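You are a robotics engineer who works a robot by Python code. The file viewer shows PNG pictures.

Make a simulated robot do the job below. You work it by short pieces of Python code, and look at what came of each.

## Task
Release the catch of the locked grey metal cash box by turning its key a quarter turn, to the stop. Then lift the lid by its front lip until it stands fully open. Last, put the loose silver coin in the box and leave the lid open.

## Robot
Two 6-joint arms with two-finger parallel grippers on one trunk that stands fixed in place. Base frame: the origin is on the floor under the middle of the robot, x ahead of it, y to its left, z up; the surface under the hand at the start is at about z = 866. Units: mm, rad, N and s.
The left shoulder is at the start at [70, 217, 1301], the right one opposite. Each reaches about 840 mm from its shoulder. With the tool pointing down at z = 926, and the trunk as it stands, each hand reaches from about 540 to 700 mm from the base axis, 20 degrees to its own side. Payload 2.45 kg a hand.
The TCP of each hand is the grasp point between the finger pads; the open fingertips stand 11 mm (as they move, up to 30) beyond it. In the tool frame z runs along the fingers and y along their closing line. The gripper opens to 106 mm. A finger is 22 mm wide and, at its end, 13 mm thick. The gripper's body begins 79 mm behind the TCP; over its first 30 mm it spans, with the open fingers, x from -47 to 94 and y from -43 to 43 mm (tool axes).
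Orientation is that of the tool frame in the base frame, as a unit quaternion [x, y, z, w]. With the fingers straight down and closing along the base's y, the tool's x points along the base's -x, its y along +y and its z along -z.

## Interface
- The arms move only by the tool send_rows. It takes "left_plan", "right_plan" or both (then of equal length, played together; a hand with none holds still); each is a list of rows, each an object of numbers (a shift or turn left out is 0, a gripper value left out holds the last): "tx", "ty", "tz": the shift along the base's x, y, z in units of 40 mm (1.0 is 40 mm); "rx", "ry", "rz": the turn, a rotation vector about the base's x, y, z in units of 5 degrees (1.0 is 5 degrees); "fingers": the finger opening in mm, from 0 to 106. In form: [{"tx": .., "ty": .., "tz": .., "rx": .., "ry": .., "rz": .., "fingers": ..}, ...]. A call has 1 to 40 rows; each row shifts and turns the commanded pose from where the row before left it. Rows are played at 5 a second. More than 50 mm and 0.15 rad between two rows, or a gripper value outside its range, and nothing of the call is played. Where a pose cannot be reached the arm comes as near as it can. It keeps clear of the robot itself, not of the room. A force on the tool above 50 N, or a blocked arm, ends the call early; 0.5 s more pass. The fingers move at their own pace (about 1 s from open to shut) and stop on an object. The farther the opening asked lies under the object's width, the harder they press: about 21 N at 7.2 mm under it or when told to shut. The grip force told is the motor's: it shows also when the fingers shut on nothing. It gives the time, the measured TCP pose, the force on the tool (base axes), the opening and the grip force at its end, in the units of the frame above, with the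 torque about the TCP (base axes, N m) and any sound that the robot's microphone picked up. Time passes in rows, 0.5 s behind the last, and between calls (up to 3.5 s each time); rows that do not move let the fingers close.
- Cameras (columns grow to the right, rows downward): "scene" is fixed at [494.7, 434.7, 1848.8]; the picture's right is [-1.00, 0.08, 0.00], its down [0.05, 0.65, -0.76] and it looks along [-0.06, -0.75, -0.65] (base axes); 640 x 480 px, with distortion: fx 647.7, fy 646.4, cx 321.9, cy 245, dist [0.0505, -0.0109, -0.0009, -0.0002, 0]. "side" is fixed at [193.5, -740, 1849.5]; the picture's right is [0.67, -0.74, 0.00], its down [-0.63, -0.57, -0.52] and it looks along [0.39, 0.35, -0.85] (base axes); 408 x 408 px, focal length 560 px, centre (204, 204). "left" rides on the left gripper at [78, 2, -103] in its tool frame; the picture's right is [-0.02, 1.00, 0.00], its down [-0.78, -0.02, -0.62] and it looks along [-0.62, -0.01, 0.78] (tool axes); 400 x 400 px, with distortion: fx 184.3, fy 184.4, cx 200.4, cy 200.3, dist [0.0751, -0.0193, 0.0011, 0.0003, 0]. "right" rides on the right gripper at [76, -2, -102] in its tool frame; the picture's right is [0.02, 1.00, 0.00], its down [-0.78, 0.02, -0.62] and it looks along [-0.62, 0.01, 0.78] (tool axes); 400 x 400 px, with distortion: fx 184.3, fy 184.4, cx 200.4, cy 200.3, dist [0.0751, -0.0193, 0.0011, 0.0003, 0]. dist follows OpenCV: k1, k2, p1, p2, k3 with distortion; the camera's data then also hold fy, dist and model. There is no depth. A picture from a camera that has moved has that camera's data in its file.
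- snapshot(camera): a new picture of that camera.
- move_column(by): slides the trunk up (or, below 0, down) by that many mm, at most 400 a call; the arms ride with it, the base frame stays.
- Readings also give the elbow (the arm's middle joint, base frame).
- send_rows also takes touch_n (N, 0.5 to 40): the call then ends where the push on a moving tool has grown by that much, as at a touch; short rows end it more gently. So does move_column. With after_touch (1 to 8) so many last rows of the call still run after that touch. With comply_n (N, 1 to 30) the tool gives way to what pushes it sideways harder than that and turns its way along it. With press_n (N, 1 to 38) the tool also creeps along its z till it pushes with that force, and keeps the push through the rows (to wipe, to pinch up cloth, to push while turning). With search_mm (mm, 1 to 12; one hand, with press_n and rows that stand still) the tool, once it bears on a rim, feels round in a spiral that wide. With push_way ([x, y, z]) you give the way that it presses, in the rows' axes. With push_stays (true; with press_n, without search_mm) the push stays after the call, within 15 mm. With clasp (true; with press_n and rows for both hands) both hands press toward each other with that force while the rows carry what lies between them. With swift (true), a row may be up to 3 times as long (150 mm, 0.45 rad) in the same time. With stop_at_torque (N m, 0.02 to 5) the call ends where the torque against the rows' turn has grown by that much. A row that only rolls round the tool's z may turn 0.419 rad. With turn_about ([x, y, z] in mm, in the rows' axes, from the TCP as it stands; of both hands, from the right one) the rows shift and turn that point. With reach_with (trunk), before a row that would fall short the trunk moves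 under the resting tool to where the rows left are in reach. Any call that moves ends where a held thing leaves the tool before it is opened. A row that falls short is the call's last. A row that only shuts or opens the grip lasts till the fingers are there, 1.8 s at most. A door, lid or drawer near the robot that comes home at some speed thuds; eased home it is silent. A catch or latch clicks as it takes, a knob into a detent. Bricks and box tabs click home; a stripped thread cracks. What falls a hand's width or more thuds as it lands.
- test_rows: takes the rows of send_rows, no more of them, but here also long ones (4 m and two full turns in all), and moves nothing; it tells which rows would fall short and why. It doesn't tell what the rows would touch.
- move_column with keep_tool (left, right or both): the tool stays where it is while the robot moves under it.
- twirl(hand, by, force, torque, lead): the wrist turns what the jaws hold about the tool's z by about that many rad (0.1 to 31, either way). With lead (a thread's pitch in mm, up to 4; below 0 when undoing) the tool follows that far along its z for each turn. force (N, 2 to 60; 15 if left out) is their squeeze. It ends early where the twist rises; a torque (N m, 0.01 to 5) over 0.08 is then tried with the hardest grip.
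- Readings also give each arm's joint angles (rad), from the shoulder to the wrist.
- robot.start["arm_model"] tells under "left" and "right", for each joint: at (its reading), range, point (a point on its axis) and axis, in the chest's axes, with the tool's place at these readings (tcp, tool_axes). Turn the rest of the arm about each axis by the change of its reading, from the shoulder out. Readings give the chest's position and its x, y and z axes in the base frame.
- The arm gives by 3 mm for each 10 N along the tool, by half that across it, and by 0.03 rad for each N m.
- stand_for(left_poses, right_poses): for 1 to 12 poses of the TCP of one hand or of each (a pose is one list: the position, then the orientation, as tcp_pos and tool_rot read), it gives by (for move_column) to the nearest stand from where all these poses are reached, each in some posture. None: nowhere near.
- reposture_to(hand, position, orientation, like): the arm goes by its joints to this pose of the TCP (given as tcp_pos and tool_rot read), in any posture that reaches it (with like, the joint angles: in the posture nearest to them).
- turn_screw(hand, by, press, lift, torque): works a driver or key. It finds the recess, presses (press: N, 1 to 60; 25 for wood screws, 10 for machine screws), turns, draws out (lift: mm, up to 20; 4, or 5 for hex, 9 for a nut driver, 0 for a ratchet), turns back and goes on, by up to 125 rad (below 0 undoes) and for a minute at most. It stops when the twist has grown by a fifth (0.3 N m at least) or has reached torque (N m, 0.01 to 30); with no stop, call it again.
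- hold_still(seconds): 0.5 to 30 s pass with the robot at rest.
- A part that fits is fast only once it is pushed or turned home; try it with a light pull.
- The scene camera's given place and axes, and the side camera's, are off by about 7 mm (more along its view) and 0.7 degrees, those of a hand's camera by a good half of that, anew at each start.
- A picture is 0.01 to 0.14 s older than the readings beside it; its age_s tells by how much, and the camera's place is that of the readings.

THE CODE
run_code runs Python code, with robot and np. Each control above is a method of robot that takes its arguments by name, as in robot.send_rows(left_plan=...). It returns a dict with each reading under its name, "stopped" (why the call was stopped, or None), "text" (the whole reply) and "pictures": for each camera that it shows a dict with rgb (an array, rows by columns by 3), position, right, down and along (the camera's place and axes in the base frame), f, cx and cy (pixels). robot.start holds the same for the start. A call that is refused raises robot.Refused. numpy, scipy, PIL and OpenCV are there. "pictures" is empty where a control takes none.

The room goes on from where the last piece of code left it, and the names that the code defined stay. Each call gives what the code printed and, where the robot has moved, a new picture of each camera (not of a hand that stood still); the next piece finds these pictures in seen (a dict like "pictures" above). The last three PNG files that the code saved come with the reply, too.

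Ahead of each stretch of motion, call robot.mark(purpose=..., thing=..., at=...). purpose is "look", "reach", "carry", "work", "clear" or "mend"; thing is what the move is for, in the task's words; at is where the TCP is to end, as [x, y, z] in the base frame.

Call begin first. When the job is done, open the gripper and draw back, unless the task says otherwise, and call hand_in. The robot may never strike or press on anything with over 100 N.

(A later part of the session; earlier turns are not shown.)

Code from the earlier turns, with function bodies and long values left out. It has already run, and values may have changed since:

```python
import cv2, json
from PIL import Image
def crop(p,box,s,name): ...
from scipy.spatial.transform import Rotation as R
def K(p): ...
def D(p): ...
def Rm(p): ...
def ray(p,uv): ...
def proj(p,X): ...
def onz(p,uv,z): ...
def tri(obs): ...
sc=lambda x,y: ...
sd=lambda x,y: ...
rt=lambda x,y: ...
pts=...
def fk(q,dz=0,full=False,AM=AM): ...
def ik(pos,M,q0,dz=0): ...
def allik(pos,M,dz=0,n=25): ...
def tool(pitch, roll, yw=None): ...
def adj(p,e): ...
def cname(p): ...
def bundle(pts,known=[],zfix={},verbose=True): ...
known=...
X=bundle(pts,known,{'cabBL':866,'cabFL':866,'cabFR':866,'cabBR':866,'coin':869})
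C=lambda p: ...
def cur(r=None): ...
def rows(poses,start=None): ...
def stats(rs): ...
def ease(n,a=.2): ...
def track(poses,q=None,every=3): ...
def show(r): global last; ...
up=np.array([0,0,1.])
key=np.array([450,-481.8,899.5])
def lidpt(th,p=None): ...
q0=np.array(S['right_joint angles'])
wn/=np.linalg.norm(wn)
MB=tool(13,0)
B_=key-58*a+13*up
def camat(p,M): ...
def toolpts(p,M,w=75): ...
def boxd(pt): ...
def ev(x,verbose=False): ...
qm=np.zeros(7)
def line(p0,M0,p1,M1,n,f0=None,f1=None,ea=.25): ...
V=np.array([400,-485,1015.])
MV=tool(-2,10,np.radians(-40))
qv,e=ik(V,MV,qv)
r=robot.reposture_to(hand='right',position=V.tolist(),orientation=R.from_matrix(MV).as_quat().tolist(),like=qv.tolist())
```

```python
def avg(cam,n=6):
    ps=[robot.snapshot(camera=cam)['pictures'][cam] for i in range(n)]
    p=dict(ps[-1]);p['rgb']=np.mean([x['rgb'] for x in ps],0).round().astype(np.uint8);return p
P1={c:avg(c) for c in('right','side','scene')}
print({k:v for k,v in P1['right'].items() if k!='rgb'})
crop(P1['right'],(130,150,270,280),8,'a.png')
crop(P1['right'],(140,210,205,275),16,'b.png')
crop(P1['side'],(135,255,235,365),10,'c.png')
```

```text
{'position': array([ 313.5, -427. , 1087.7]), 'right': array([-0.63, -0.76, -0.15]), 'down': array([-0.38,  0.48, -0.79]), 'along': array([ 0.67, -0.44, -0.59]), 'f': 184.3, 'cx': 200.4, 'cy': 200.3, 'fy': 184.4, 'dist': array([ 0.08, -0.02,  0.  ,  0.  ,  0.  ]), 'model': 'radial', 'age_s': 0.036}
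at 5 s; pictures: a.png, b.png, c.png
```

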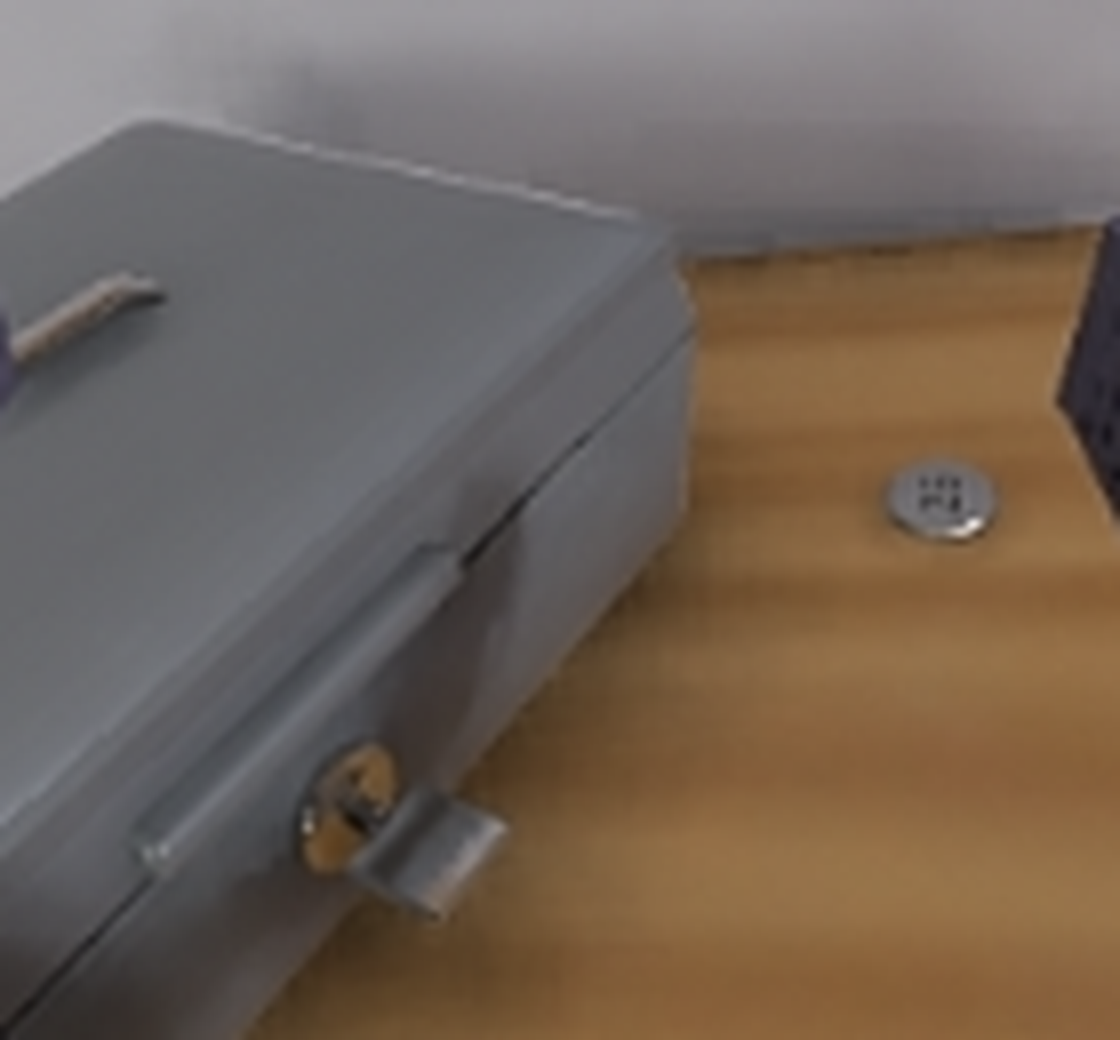

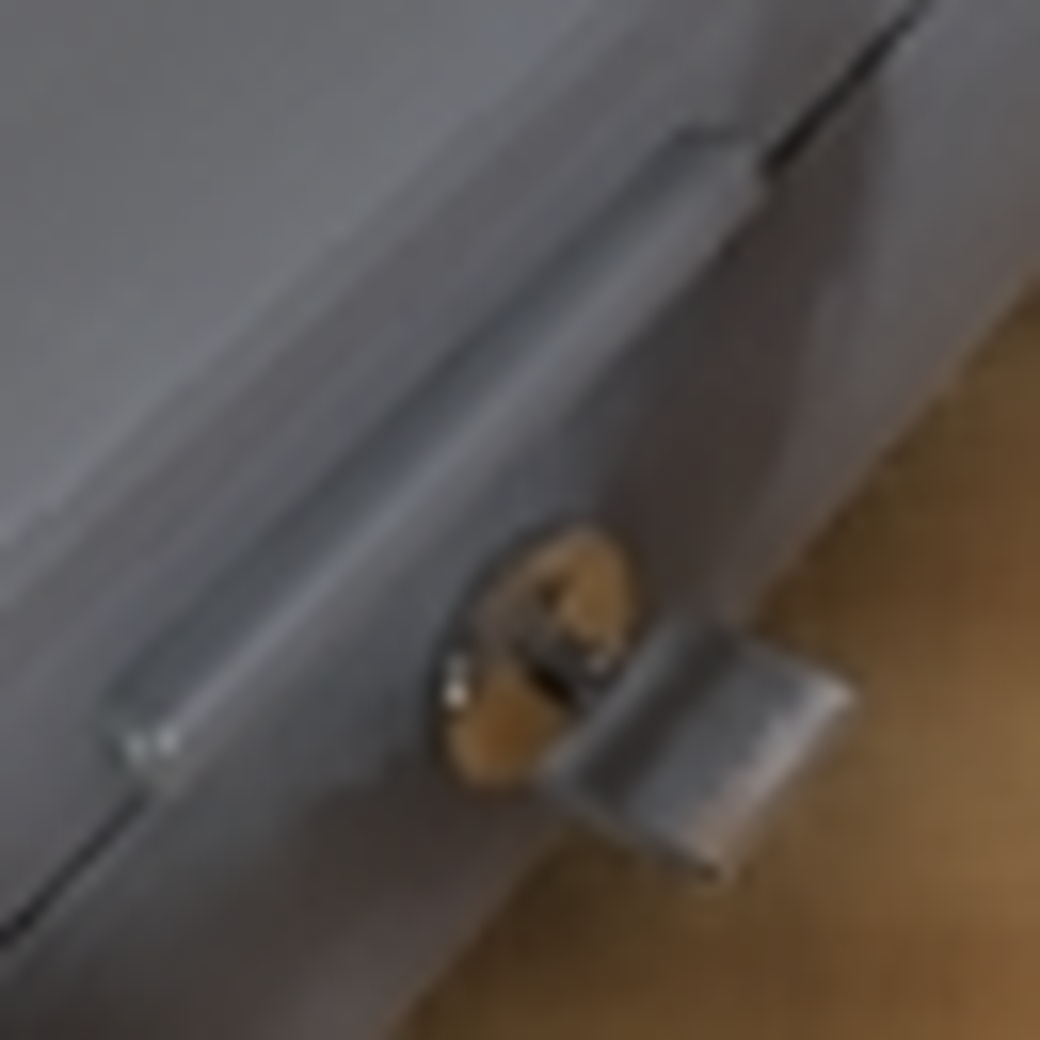

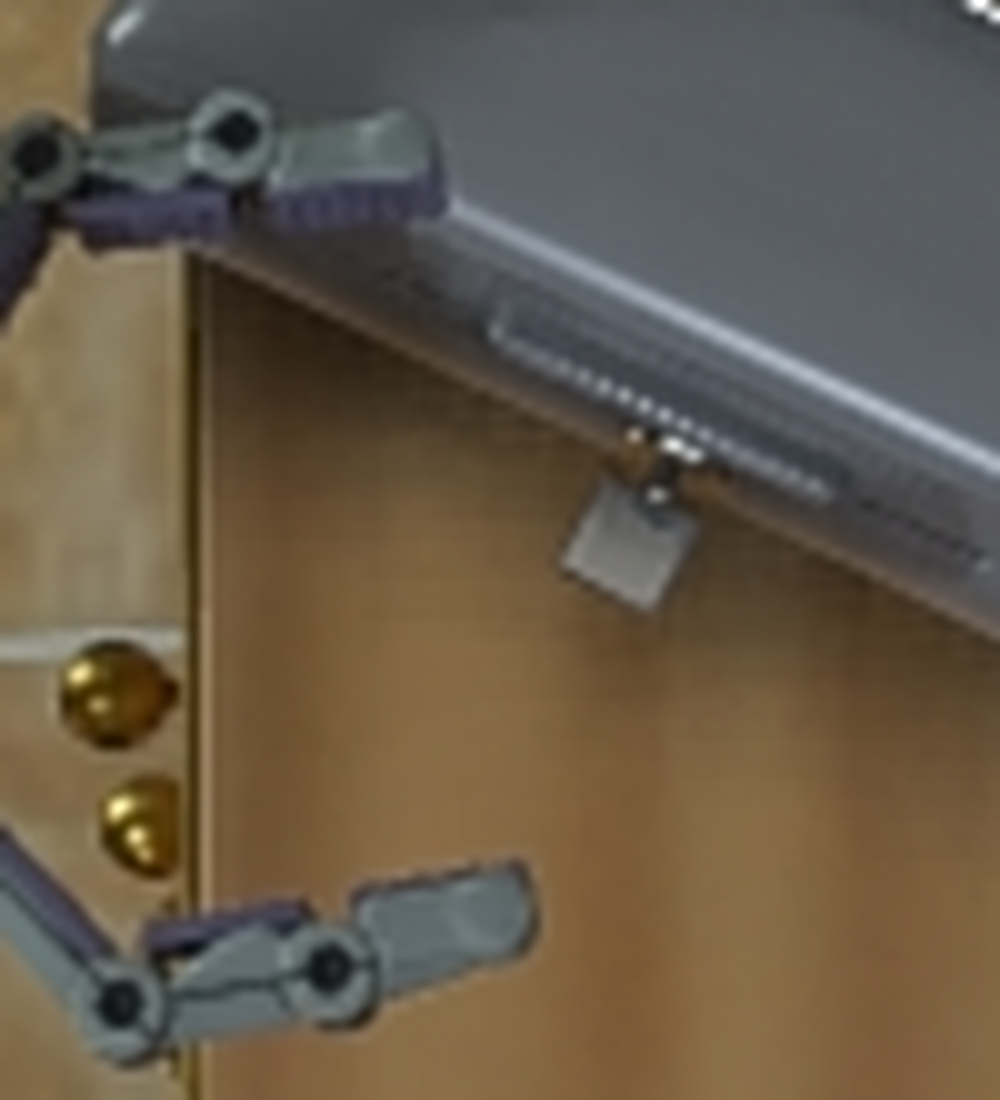

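```python
def Z(p,x0,y0,s): return lambda x,y:(p,(x0+x/s-.5,y0+y/s-.5))
r8=Z(P1['right'],130,150,8);r16=Z(P1['right'],140,210,16);s10=Z(P1['side'],135,255,10);r3=Z(P1['right'],0,0,3)
pts['coin'].append(r8(942,496));pts['key']=pts['key'][:1]+[s10(629,544),pts['key'][2],r16(702,735)]
pts['kOL']=[r16(715,868),s10(560,566),sc(802,537)];pts['kOR']=[r16(858,692),s10(653,613),sc(783,499)]
pts['kIL']=[r16(540,775),s10(605,477)];pts['kIR']=[r16(688,606),s10(698,523)]
pts['lipR']=[r16(752,148),s10(830,498),sc(694,408)];pts['lipL']=[r16(160,745),s10(490,333)]
pts['handleR'].append(r8(140,282));pts['cabFR'];pts['cabBR'].append((P1['right'],(316,174)))
p1,M1=cur();T=lambda v:p1+M1@np.array(v,float)
known=known[:2]+[(T([11,-53,11]),r3(378,524),1.5),(T([-11,-53,11]),r3(396,592),1.5),(T([11,53,11]),r3(808,531),1.5),(T([-11,53,11]),r3(787,600),1.5),
 (T([11,-53,11]),s10(445,178),1),(T([-11,-53,11]),s10(447,212),1),(T([11,53,11]),s10(525,860),1)]
X=bundle(pts,known,{'cabBL':866,'cabFL':866,'cabFR':866,'cabBR':866})
for Xi,(p,uv),s in known: print(cname(p),proj(C(p),Xi)[0]-uv)
```

```text
scene [-0.57  1.86 -3.93] [-0.44  0.75 -0.16]
side [-2.25 -3.62  9.98] [-0.16  0.32 -0.04]
right [ 2.47 -0.27 -8.33] [-0.05  0.1   0.1 ]
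coin [ 467.78 -624.27  871.42] [0.2, 0.0, 0.3, 0.3]
key [ 452.19 -479.92  902.06] [0.4, 0.4, 0.5, 0.1]
handleR [ 564.17 -503.45  953.32] [0.5, 1.2, 0.8, 1.1]
handleL [ 537.09 -401.36  950.4 ] [0.8, 0.6, 0.2]
lidFR [ 506.94 -587.55  942.59] [0.3, 0.4, 1.0]
lidBR [ 656.58 -547.81  944.1 ] [0.1, 0.2, 0.5]
lidBL [ 595.79 -319.7   942.8 ] [0.0, 0.2, 0.3]
lidFL [ 449.51 -360.42  946.28] [0.1, 0.1]
lipR [ 474.97 -508.11  930.85] [0.3, 0.4, 0.4]
lipL [ 456.84 -444.3   932.16] [0.2, 0.3]
cabBL [ 794.86 -457.53  867.85] [0.3, 0.3, 0.3]
cabFL [ 574.3  -243.38  867.14] [0.4, 1.3]
cabFR [ 227.85 -595.34  864.44] [0.7, 0.4]
cabBR [ 442.36 -809.55  866.15] [0.6, 0.5, 0.4]
kOL [ 442.04 -473.57  901.46] [0.2, 0.0, 0.4]
kOR [ 446.88 -491.35  901.22] [0.1, 0.1, 0.0]
kIL [ 459.18 -468.53  901.93] [0.1, 0.2]
kIR [ 464.   -486.43  901.81] [0.1, 0.1]
scene [0.81 0.65]
scene [0.53 0.18]
right [-0.42 -0.92]
right [0.07 0.24]
right [ 0.1  -0.44]
right [ 0.2  -0.07]
side [-0.37  0.14]
side [0.18 0.16]
side [0.19 0.12]
at 5 s; pictures: none, as the robot has not moved
```

```python
yaw=np.radians(15.0);a=np.array([np.cos(yaw),np.sin(yaw),0]);b=np.array([-a[1],a[0],0])
key=np.array([452.8,-480,900.4])
MB=tool(12,0,yaw-np.radians(2));B_=key-52*a+13*up+1*b
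p,M=cur();path=line(p,M,B_,MB,12,106,36)
ss=ease(12,.25);path=[(pp+16*a*np.sin(np.pi*s)*(1-.3*s),m,f) for (pp,m,f),s in zip(path,ss)]
track(path,every=2);rs=rows(path);print(stats(rs));t=robot.test_rows(right_plan=rs);print(t['text'])
for pp,m,f in path:
    tp=pp+np.array([[-11,f/2+13,28],[-11,-f/2-13,28]])@m.T;print(np.round((tp-key)@a),np.round((tp-key)@b),np.round(tp[:,2]))
```

```text
0 [-0.78  0.95  0.    2.1  -1.09 -1.2  -0.95] dq 0.02 e 0.0 tcp [ 402. -485. 1014.] wr [ 234. -348. 1008.] el [ -31. -459. 1157.]
2 [-0.85  1.08  0.    2.05 -1.13 -1.13 -0.81] dq 0.08 e 0.0 tcp [ 409. -484.  999.] wr [ 223. -372.  998.] el [ -17. -479. 1186.]
4 [-0.97  1.26  0.    1.95 -1.23 -1.05 -0.59] dq 0.12 e 0.0 tcp [ 414. -485.  976.] wr [ 210. -413.  985.] el [  11. -500. 1225.]
6 [-1.07  1.39  0.    1.83 -1.42 -0.99 -0.34] dq 0.12 e 0.0 tcp [ 414. -486.  953.] wr [ 200. -458.  974.] el [  37. -510. 1250.]
8 [-1.05  1.36  0.    1.67 -1.79 -0.86 -0.07] dq 0.22 e 0.0 tcp [ 408. -490.  930.] wr [ 194. -505.  965.] el [  31. -508. 1245.]
10 [-0.95  1.28  0.    1.55 -2.18 -0.78  0.2 ] dq 0.16 e 0.0 tcp [ 403. -492.  915.] wr [ 195. -536.  959.] el [  17. -502. 1227.]
11 [-0.94  1.27  0.    1.54 -2.23 -0.77  0.24] dq 0.05 e 0.0 tcp [ 402. -492.  913.] wr [ 195. -540.  959.] el [  15. -501. 1225.]
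(np.float64(11.974187477144655), np.float64(0.10957620999987426))
every row is in reach
[-84.  19.] [-51.  24.] [ 993. 1015.]
[-75.  18.] [-51.  25.] [ 988. 1007.]
[-62.  15.] [-49.  25.] [981. 995.]
[-48.  12.] [-46.  25.] [971. 981.]
[-37.   7.] [-41.  23.] [961. 967.]
[-29.   1.] [-35.  20.] [950. 954.]
[-27.  -3.] [-35.  23.] [938. 941.]
[-26.  -8.] [-34.  25.] [927. 928.]
[-26. -15.] [-33.  28.] [915. 916.]
[-27. -21.] [-32.  30.] [905. 905.]
[-28. -25.] [-31.  31.] [899. 899.]
[-28. -26.] [-31.  31.] [897. 897.]
at 5 s; pictures: scene, side
```

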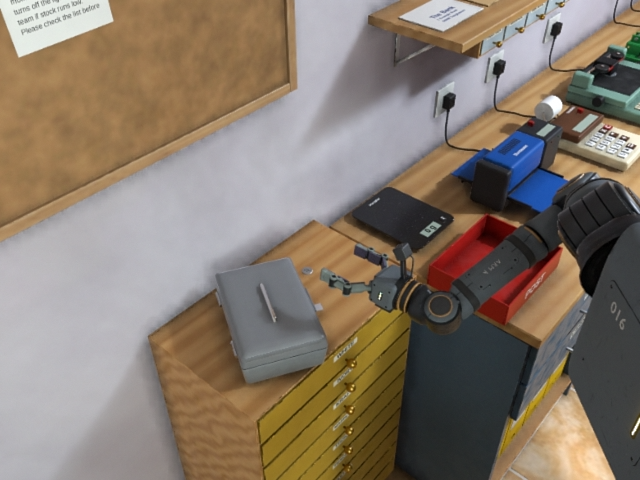

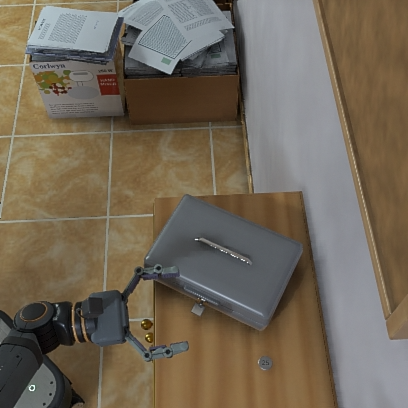

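```python
robot.mark(purpose='reach',thing='key of the cash box',at=[float(v) for v in key-22*MB[:,2]])
r=robot.send_rows(right_plan=rs);show(r);print(B_,np.degrees(R.from_matrix(cur()[1]@MB.T).as_rotvec()))
P2={c:avg(c) for c in('right','side','scene')}
crop(P2['right'],(140,100,270,230),8,'a.png')
crop(P2['side'],(145,275,245,385),10,'b.png')
crop(P2['scene'],(290,250,460,340),7,'c.png')
```

```text
{'stopped': None, 'clock': 8.2, 'right_tcp_pos': [401.9, -492.4, 912.7], 'right_tool_rot': [0.771, 0.09, 0.626, -0.072], 'right_contact_force': [-0.2, 0.2, 0.0], 'right_torque': [-0.03, 0.02, 0.0], 'right_grip_width': 36.6, 'right_grasp_force': 0.1, 'right_joint angles': [-0.944, 1.269, 0.0, 1.534, -2.232, -0.784, 0.236], 'right_elbow': [14.3, -502.1, 1224.1], "right joints allow a turn about the tool's z of": [2.793, -3.142], 'chest position': [1.3, 0.1, 1300.6]}
right joints allow a turn about the tool's z of: [2.793, -3.142]
[ 402.31 -492.49  913.4 ] [-0.06 -0.16  0.24]
at 8 s; pictures: scene, right, side, a.png, b.png, c.png
```

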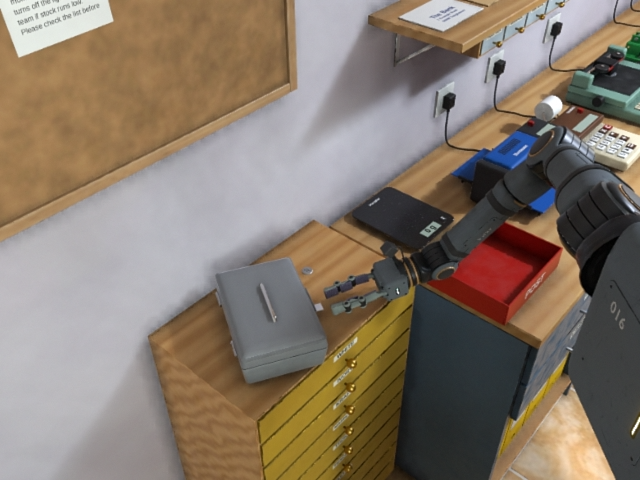

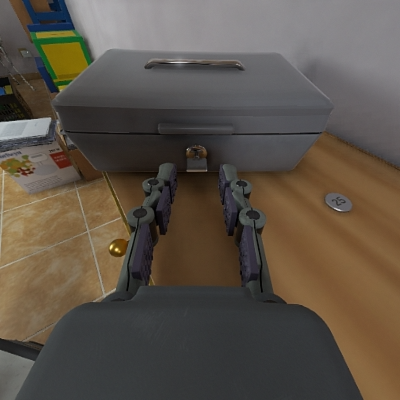

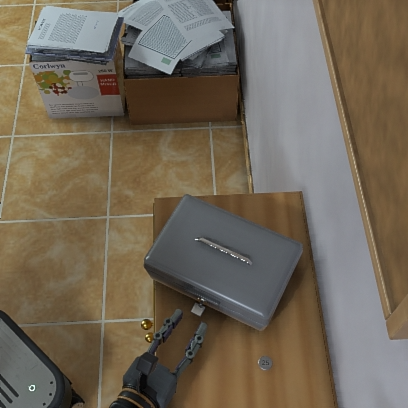

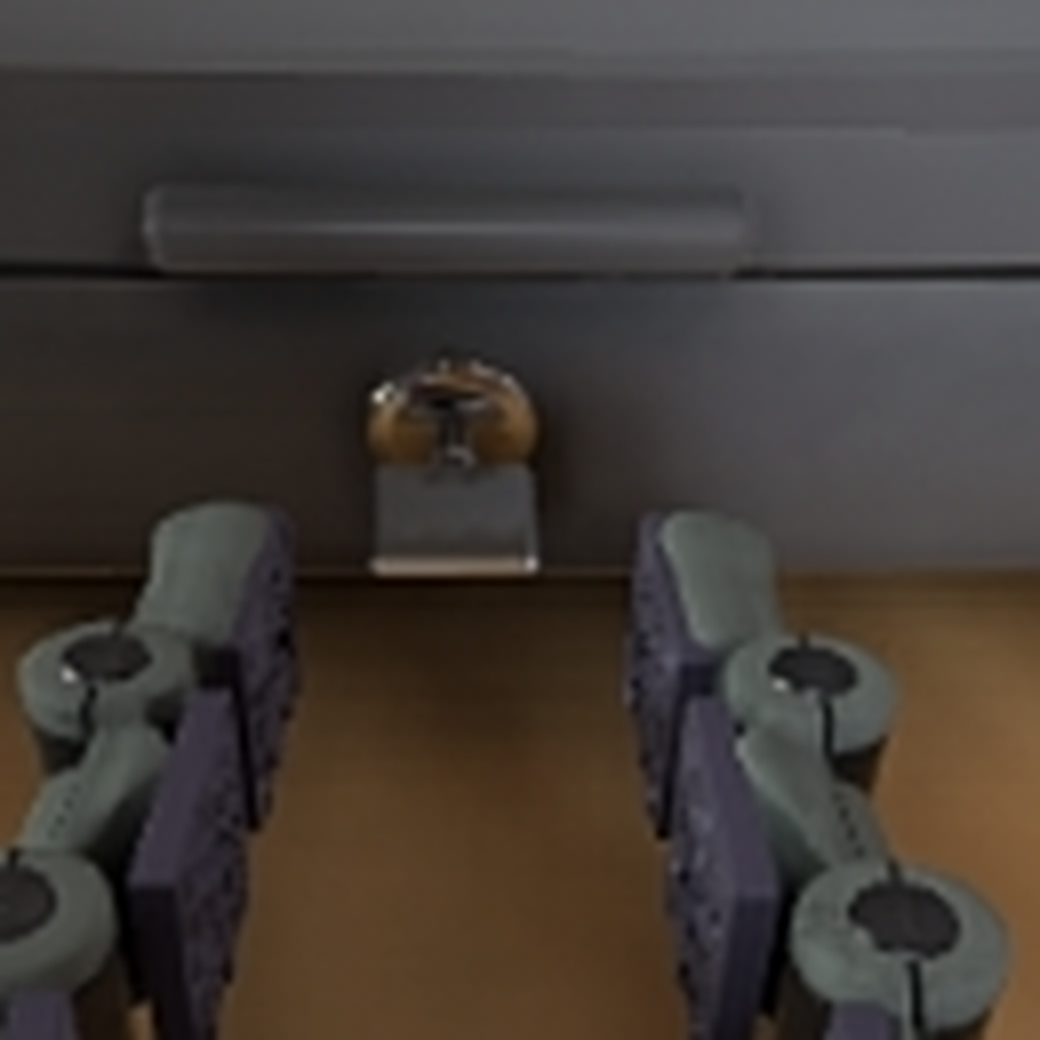

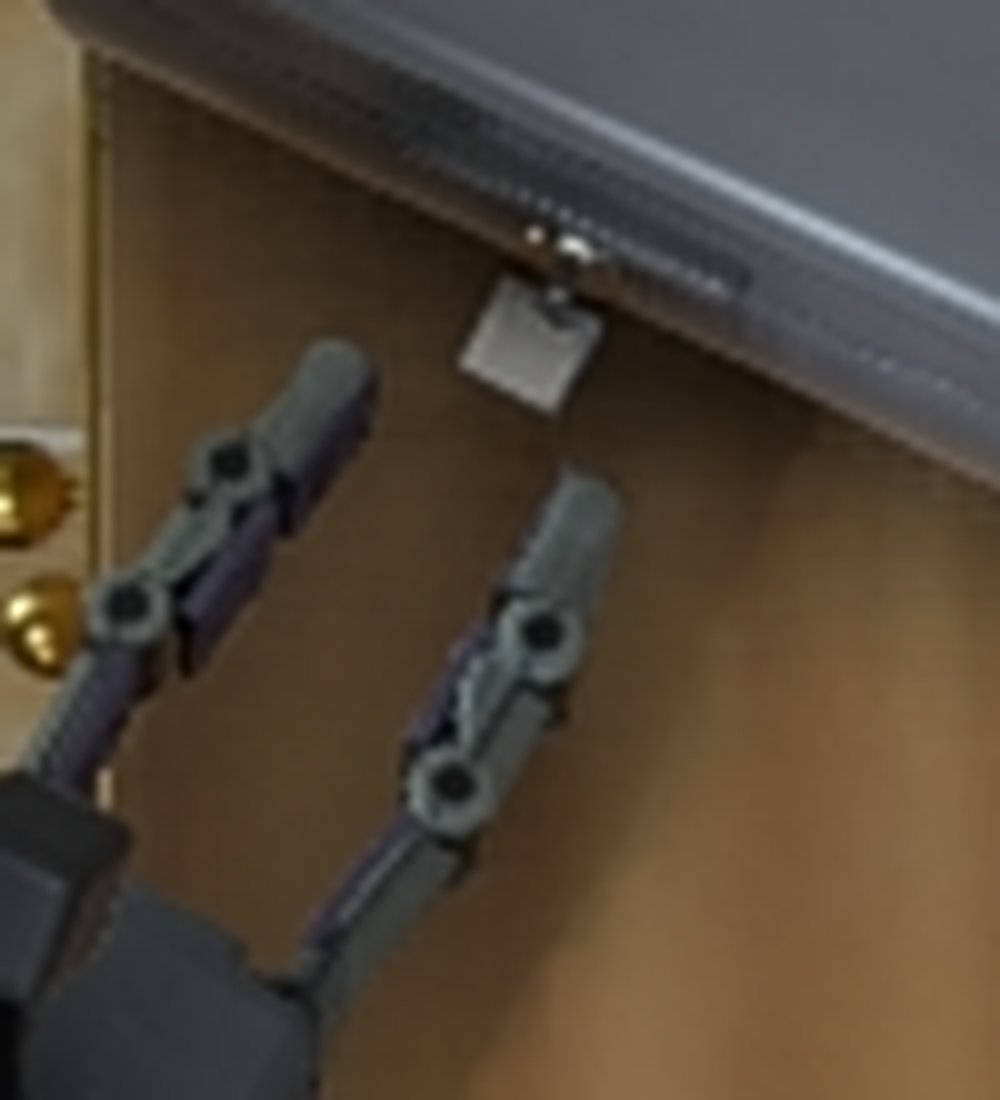

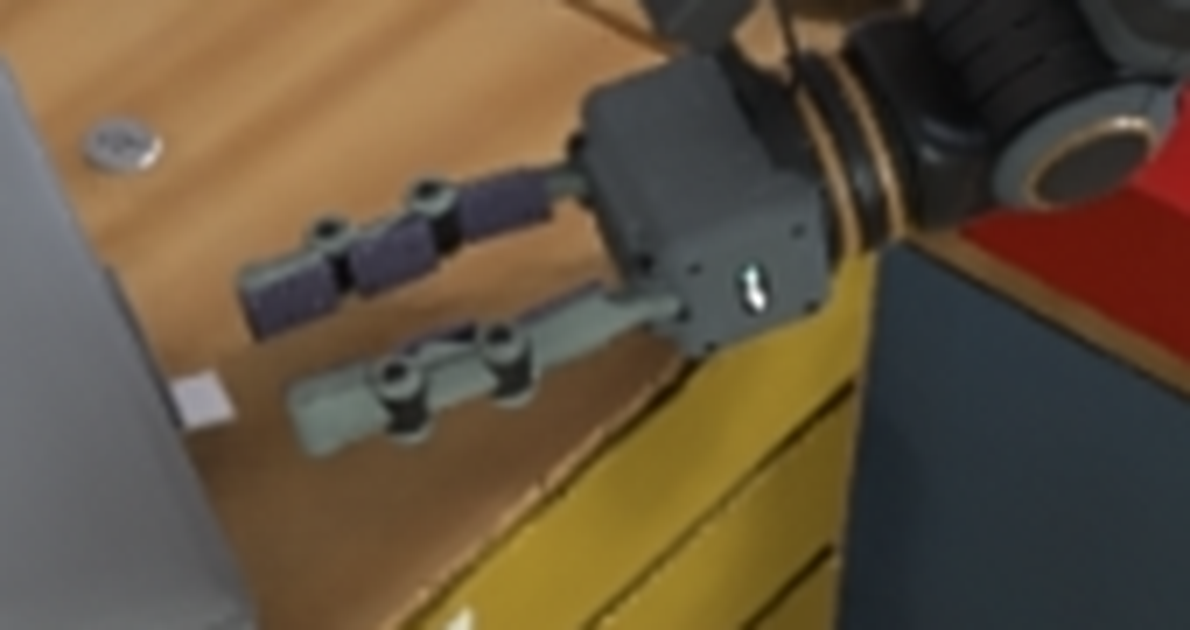

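```python
q8=Z(P2['right'],140,100,8);t10=Z(P2['side'],145,275,10);c7=Z(P2['scene'],290,250,7)
pts['kOL'].append(q8(371,561));pts['kOR'].append(q8(539,561));pts['kIL'].append(q8(378,465));pts['kIR'].append(q8(531,464))
pts['lipL'].append(q8(152,229));pts['lipR'].append(q8(750,230))
pts['coin'].append((P2['right'],(338.5,200.8)))
pts['tipRtop']=[q8(641,514),t10(563,466),c7(241,293)];pts['tipLtop']=[q8(288,511),t10(376,360)]
pts['pinL']=[q8(108,657),t10(228,463),c7(398,374)];pts['pinR']=[q8(812,668),t10(541,632),c7(328,230)]
p2,M2=cur();T=lambda v:p2+M2@np.array(v,float)
X=bundle(pts,known,{'cabBL':866,'cabFL':866,'cabFR':866,'cabBR':866})
for k in('tipRtop','tipLtop','pinL','pinR'): print(k,M2.T@(X[k]-p2))
kc=(X['kOL']+X['kOR']+X['kIL']+X['kIR'])/4;print(kc)
crop(P2['right'],(40,30,360,230),4,'a.png')
```

```text
scene [-3.15  3.18 -9.45] [-0.46  0.64 -0.24]
side [-2.03 -2.61  7.95] [-0.24  0.31 -0.06]
right [  2.65  -0.04 -11.19] [-0.    0.09 -0.  ]
coin [ 467.89 -624.34  869.9 ] [0.3, 0.3, 0.5, 0.3, 0.4]
key [ 452.5  -479.54  900.38] [0.5, 0.6, 0.5, 0.2]
handleR [ 564.88 -503.33  952.81] [0.3, 1.3, 0.8, 1.3]
handleL [ 537.95 -400.8   949.24] [0.8, 0.6, 0.2]
lidFR [ 507.3  -587.82  941.57] [0.3, 0.4, 0.9]
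lidBR [ 657.57 -548.02  943.28] [0.2, 0.2, 0.6]
lidBL [ 597.02 -318.79  941.71] [0.0, 0.2, 0.2]
lidFL [ 449.93 -359.2   945.35] [0.1, 0.2]
lipR [ 475.5  -508.08  928.63] [0.8, 0.4, 0.2, 0.4]
lipL [ 458.77 -443.36  928.02] [0.8, 0.4, 0.4]
cabBL [ 796.39 -457.35  867.21] [0.3, 0.2, 0.4]
cabFL [ 575.56 -241.4   866.87] [0.4, 1.2]
cabFR [ 226.38 -595.1   863.78] [0.9, 0.5]
cabBR [ 441.11 -810.31  865.69] [0.8, 0.4, 0.6]
kOL [ 441.97 -472.64  900.25] [0.3, 0.5, 0.2, 0.4]
kOR [ 447.21 -491.17  899.79] [0.3, 0.1, 0.1, 0.2]
kIL [ 459.89 -467.94  899.83] [0.1, 0.1, 0.0]
kIR [ 464.74 -486.29  899.98] [0.2, 0.1, 0.2]
tipRtop [ 436.8  -503.57  917.82] [0.2, 0.2, 0.7]
tipLtop [ 429.54 -467.37  916.27] [0.3, 0.7]
pinL [ 396.96 -462.82  924.71] [0.3, 0.2, 0.7]
pinR [ 410.75 -522.1   925.18] [0.0, 0.1, 0.0]
tipRtop [11.44 18.87 29.69]
tipLtop [ 10.23 -18.03  31.2 ]
pinL [ 12.21 -29.9   -0.55]
pinR [12.54 30.96 -0.78]
[ 453.45 -479.51  899.96]
at 8 s; pictures: a.png
```

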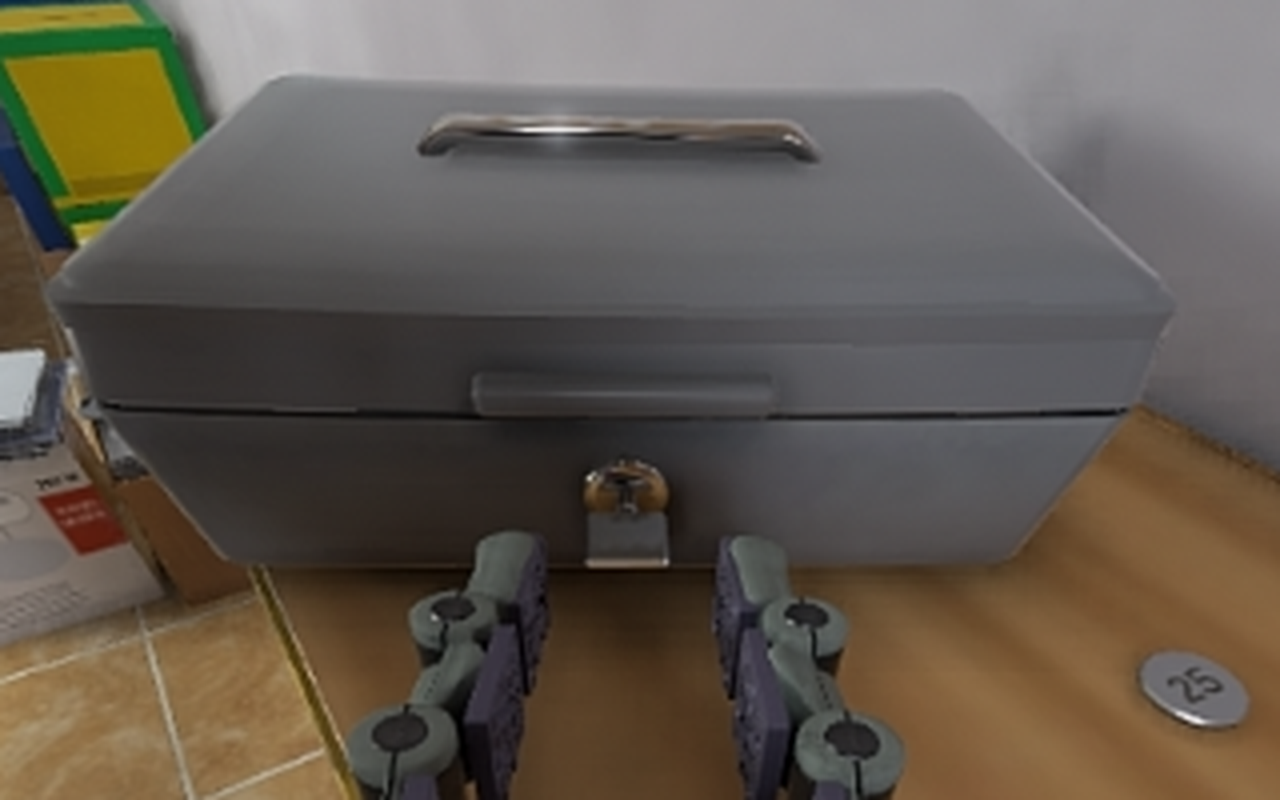

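```python
yaw=np.radians(14.8);a=np.array([np.cos(yaw),np.sin(yaw),0]);b=np.array([-a[1],a[0],0])
key=np.array([453.4,-479.3,899.0])
L=lambda x:np.array([(x-key)@a,(x-key)@b,x[2]])
def ona(p,uv,av):
    o,d=ray(C(p),uv);return o+d*(av-(o-key)@a)/(d@a)
for x in(60,330,600,950):
    p_,uv=q8(x,576);print('bottom',L(onz(C(p_),uv,866.5)))
print('lip',L(X['lipL']),L(X['lipR']))
for av in(20,21,22): print(av,'lip root',L(ona(*q8(450,187),av)),'seam',L(ona(*q8(900,273),av)),'lock top',L(ona(*q8(455,355),av)))
print('lip front',L(ona(*q8(450,229),13.5)),L(ona(*q8(450,274),14)))
for k in('lidFL','lidFR','lidBL','lidBR','coin'):print(k,L(X[k]))
for o in(sc(155,432),sc(182,512),sc(247,735),sc(275,812)): print('hinge',L(onz(C(o[0]),o[1],921)))
MG=tool(13,0,yaw-np.radians(1));G=key-24*MG[:,2]
path=line(B_,MB,G,MG,5,36,32,.35)
rs=rows(path,(B_,MB))
r=robot.send_rows(right_plan=rs);show(r);print(G)
```

```text
bottom [ 26.06  58.02 866.5 ]
bottom [ 26.31  18.2  866.5 ]
bottom [ 26.34 -22.42 866.5 ]
bottom [ 26.05 -75.22 866.5 ]
lip [ 14.37  33.38 928.02] [ 14.01 -33.47 928.63]
20 lip root [ 20.     0.28 929.96] seam [ 20.   -53.62 919.5 ] lock top [ 20.    -0.35 908.42]
21 lip root [ 21.     0.27 929.43] seam [ 21.   -53.96 918.91] lock top [ 21.    -0.36 907.76]
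22 lip root [ 22.     0.27 928.91] seam [ 22.   -54.3  918.32] lock top [ 22.    -0.37 907.1 ]
lip front [ 13.5    0.33 928.58] [ 14.     0.32 922.89]
lidFL [ 27.33 117.   945.35]
lidFR [  24.39 -118.69  941.57]
lidBL [179.86 118.5  941.71]
lidBR [ 179.85 -118.6   943.28]
coin [ -23.04 -143.93  869.9 ]
hinge [189.21 -91.52 921.  ]
hinge [188.45 -50.9  921.  ]
hinge [189.49  52.33 921.  ]
hinge [188.18  85.8  921.  ]
{'stopped': None, 'clock': 9.5, 'right_tcp_pos': [430.3, -484.7, 904.2], 'right_tool_rot': [0.777, 0.093, 0.618, -0.075], 'right_contact_force': [0.0, -0.9, -0.5], 'right_torque': [-0.02, 0.0, -0.03], 'right_grip_width': 32.3, 'right_grasp_force': 0.1, 'right_joint angles': [-0.749, 1.127, 0.0, 1.496, -2.529, -0.625, 0.414], 'right_elbow': [2.4, -485.6, 1185.4], "right joints allow a turn about the tool's z of": [2.443, -3.316], 'chest position': [1.4, 0.2, 1300.6]}
right joints allow a turn about the tool's z of: [2.443, -3.316]
[ 430.69 -484.88  904.4 ]
at 10 s; pictures: scene, right, side
```

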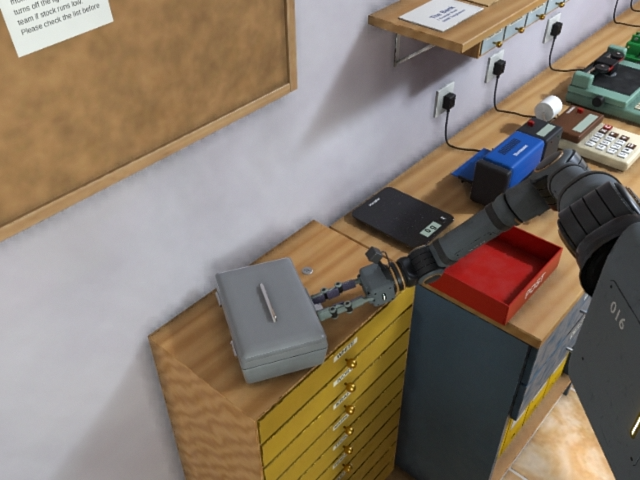

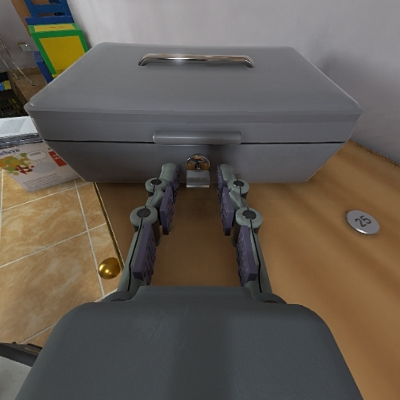

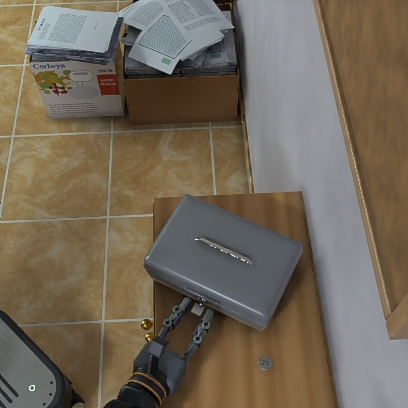

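```python
P3={c:avg(c) for c in('right',)}
r=robot.send_rows(right_plan=[{'fingers':11}]);show(r)
p=avg('right');crop(p,(145,115,255,225),9,'a.png');crop(P3['right'],(145,115,255,225),9,'b.png')
```

```text
{'stopped': None, 'clock': 10.3, 'right_tcp_pos': [430.4, -484.4, 903.7], 'right_tool_rot': [0.777, 0.093, 0.617, -0.075], 'right_contact_force': [0.7, -0.3, 0.2], 'right_mean force': [0.13, -0.16, 0.16], 'right_torque': [0.03, -0.02, 0.03], 'right_grip_width': 20.1, 'right_grasp_force': 17.2, 'right_joint angles': [-0.749, 1.127, 0.0, 1.497, -2.529, -0.621, 0.412], 'right_elbow': [5.2, -483.8, 1189.0], "right joints allow a turn about the tool's z of": [2.443, -3.316], 'chest position': [1.4, -0.7, 1300.9]}
right joints allow a turn about the tool's z of: [2.443, -3.316]
at 10 s; pictures: scene, right, side, a.png, b.png
```

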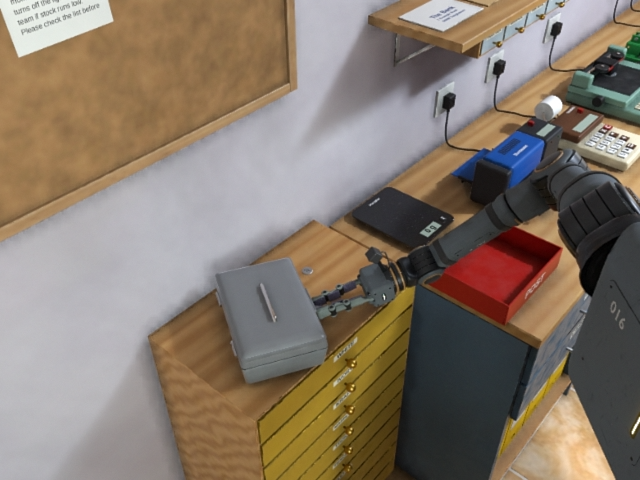

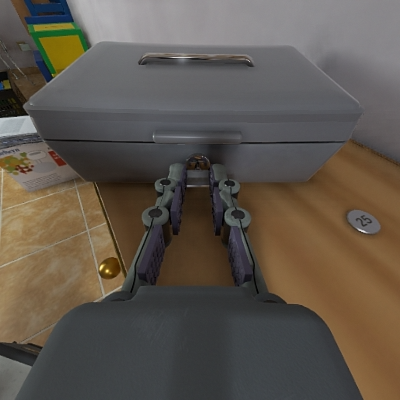

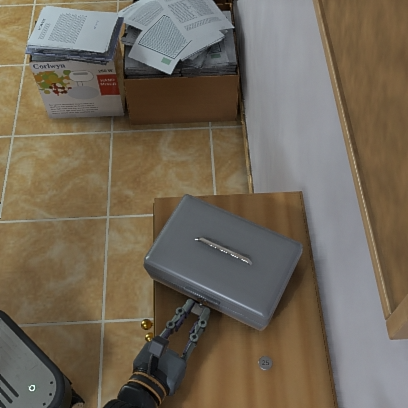

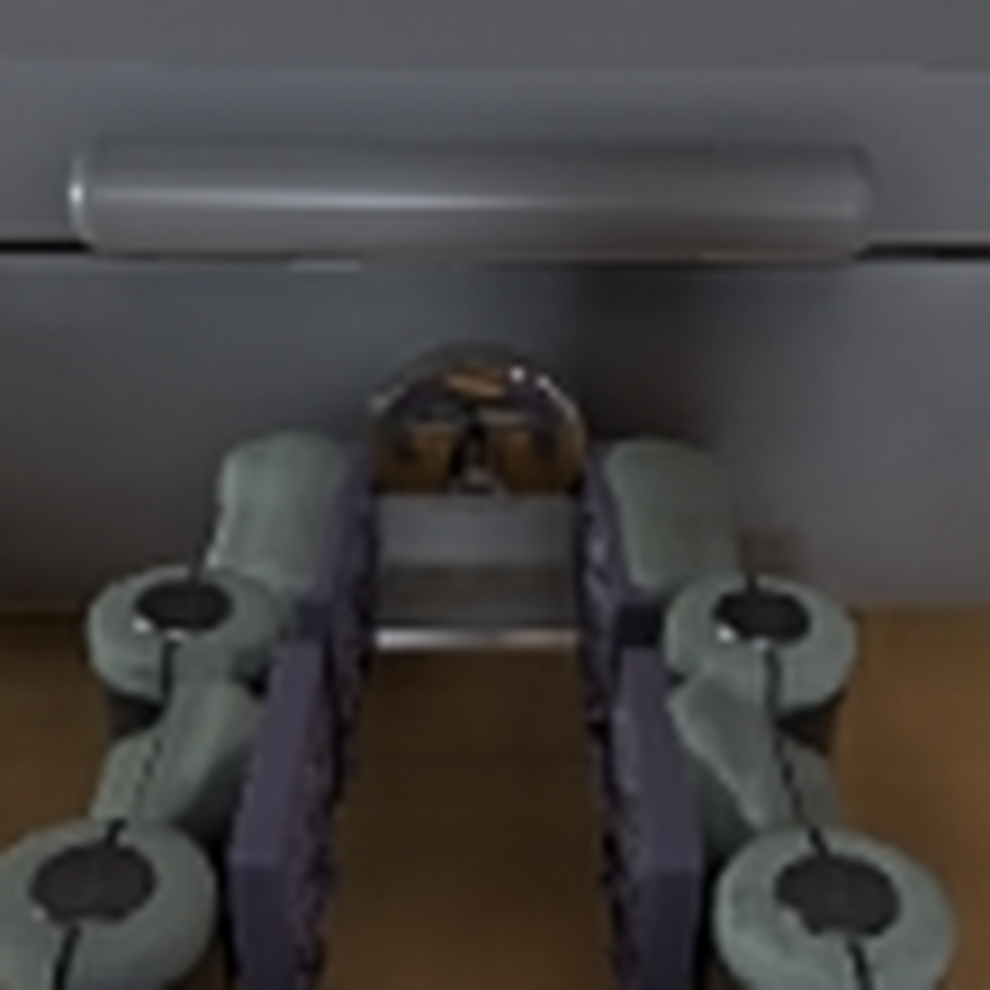

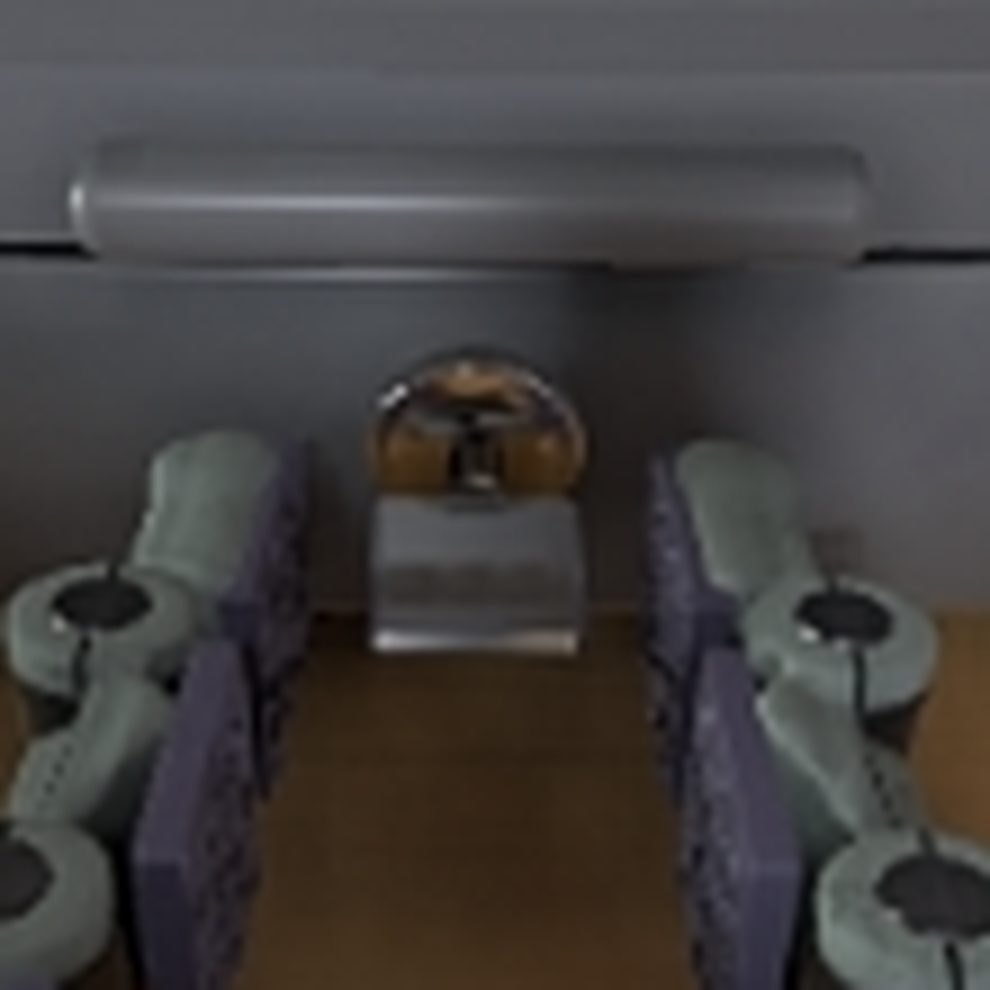

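```python
def kpose(ro):
    M=tool(13-3.5*np.clip((abs(ro)-62)/28,0,1),ro,yaw+np.radians(-1+2.5*ro/90));return key-24*M[:,2],M
robot.mark(purpose='work',thing='key of the cash box',at=kpose(90)[0].tolist())
path=[kpose(x) for x in(2,5,8,11,14,17,20)]
r=robot.send_rows(right_plan=rows(path,kpose(0)),stop_at_torque=0.2);show(r)
def ang(M=None):
    M=cur()[1] if M is None else M;z=M[:,2];yw=np.arctan2(z[1],z[0]);pt=-np.degrees(np.arcsin(z[2]));d=tool(pt,0,yw).T@M
    return np.array([np.degrees(yw-yaw),pt,np.degrees(np.arctan2(d[1,0],d[0,0]))])
print(ang())
p=avg('right',3);crop(p,(145,115,255,225),9,'a.png')
```

```text
{'stopped': None, 'clock': 13.0, 'right_tcp_pos': [430.4, -484.9, 903.8], 'right_tool_rot': [0.779, -0.034, 0.596, -0.19], 'right_contact_force': [0.5, -1.2, -0.4], 'right_torque': [-0.01, -0.01, 0.26], 'right_grip_width': 20.6, 'right_grasp_force': 17.3, 'right_joint angles': [-0.728, 1.114, 0.0, 1.47, -2.608, -0.644, 0.822], 'right_elbow': [4.8, -483.1, 1184.1], "right joints allow a turn about the tool's z of": [2.094, -3.665], 'chest position': [1.5, -0.7, 1300.9]}
right joints allow a turn about the tool's z of: [2.094, -3.665]
[ 0.38 12.52 20.18]
at 13 s; pictures: scene, right, side, a.png
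```

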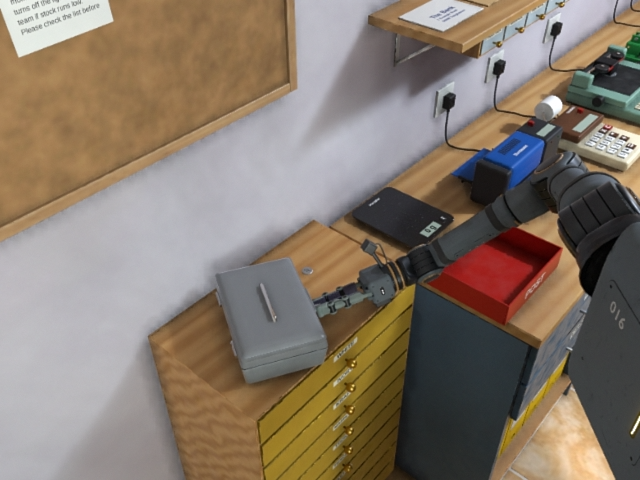

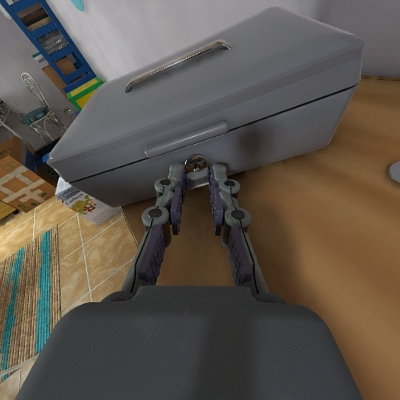

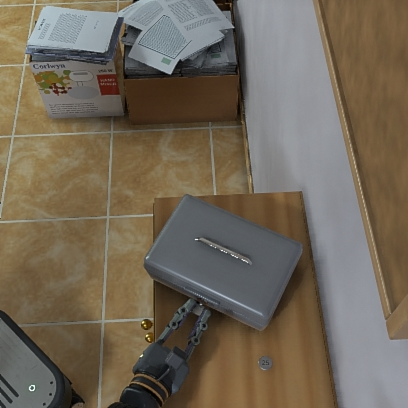

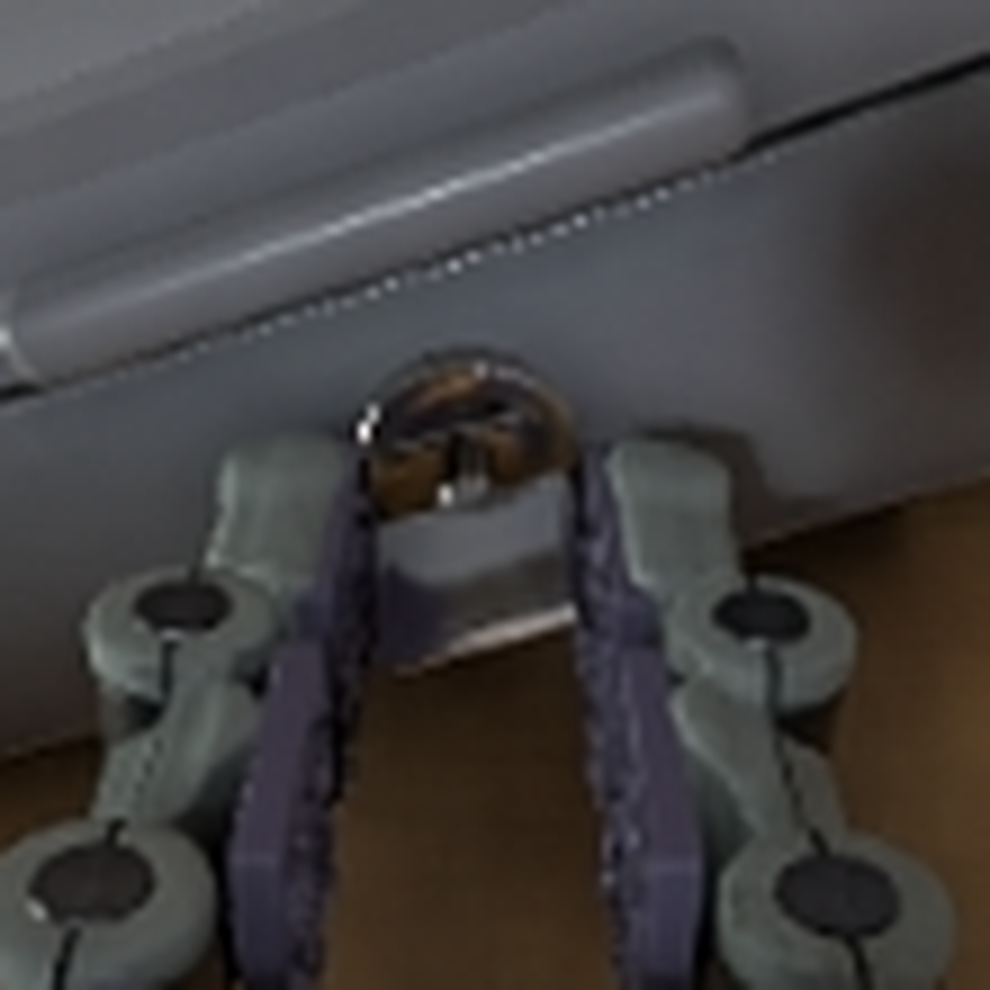

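```python
def overlay(p,box,s,name,polys):
    im=np.array(Image.fromarray(p['rgb']).crop(box).resize(((box[2]-box[0])*s,(box[3]-box[1])*s),Image.LANCZOS))
    for pl,col in polys:
        uv=(proj(C(p),pl)+.5-box[:2])*s;cv2.polylines(im,[np.round(uv).astype(np.int32)],True,col,1,cv2.LINE_AA)
    Image.fromarray(im).save(name)
def bow(th,h=1):
    Rk=R.from_rotvec(a*np.radians(th));return [key+Rk.apply(x*a+y*b+h*up) for x,y in((-9.3,-9.7),(-9.3,9.7),(9.3,9.7),(9.3,-9.7))]
overlay(p,(170,145,226,201),16,'a.png',[(bow(0),(255,0,0)),(bow(20),(0,255,0))])
ps=avg('side',4);overlay(ps,(170,280,230,340),16,'b.png',[(bow(0),(255,0,0))])
```

```text
at 13 s; pictures: a.png, b.png
```

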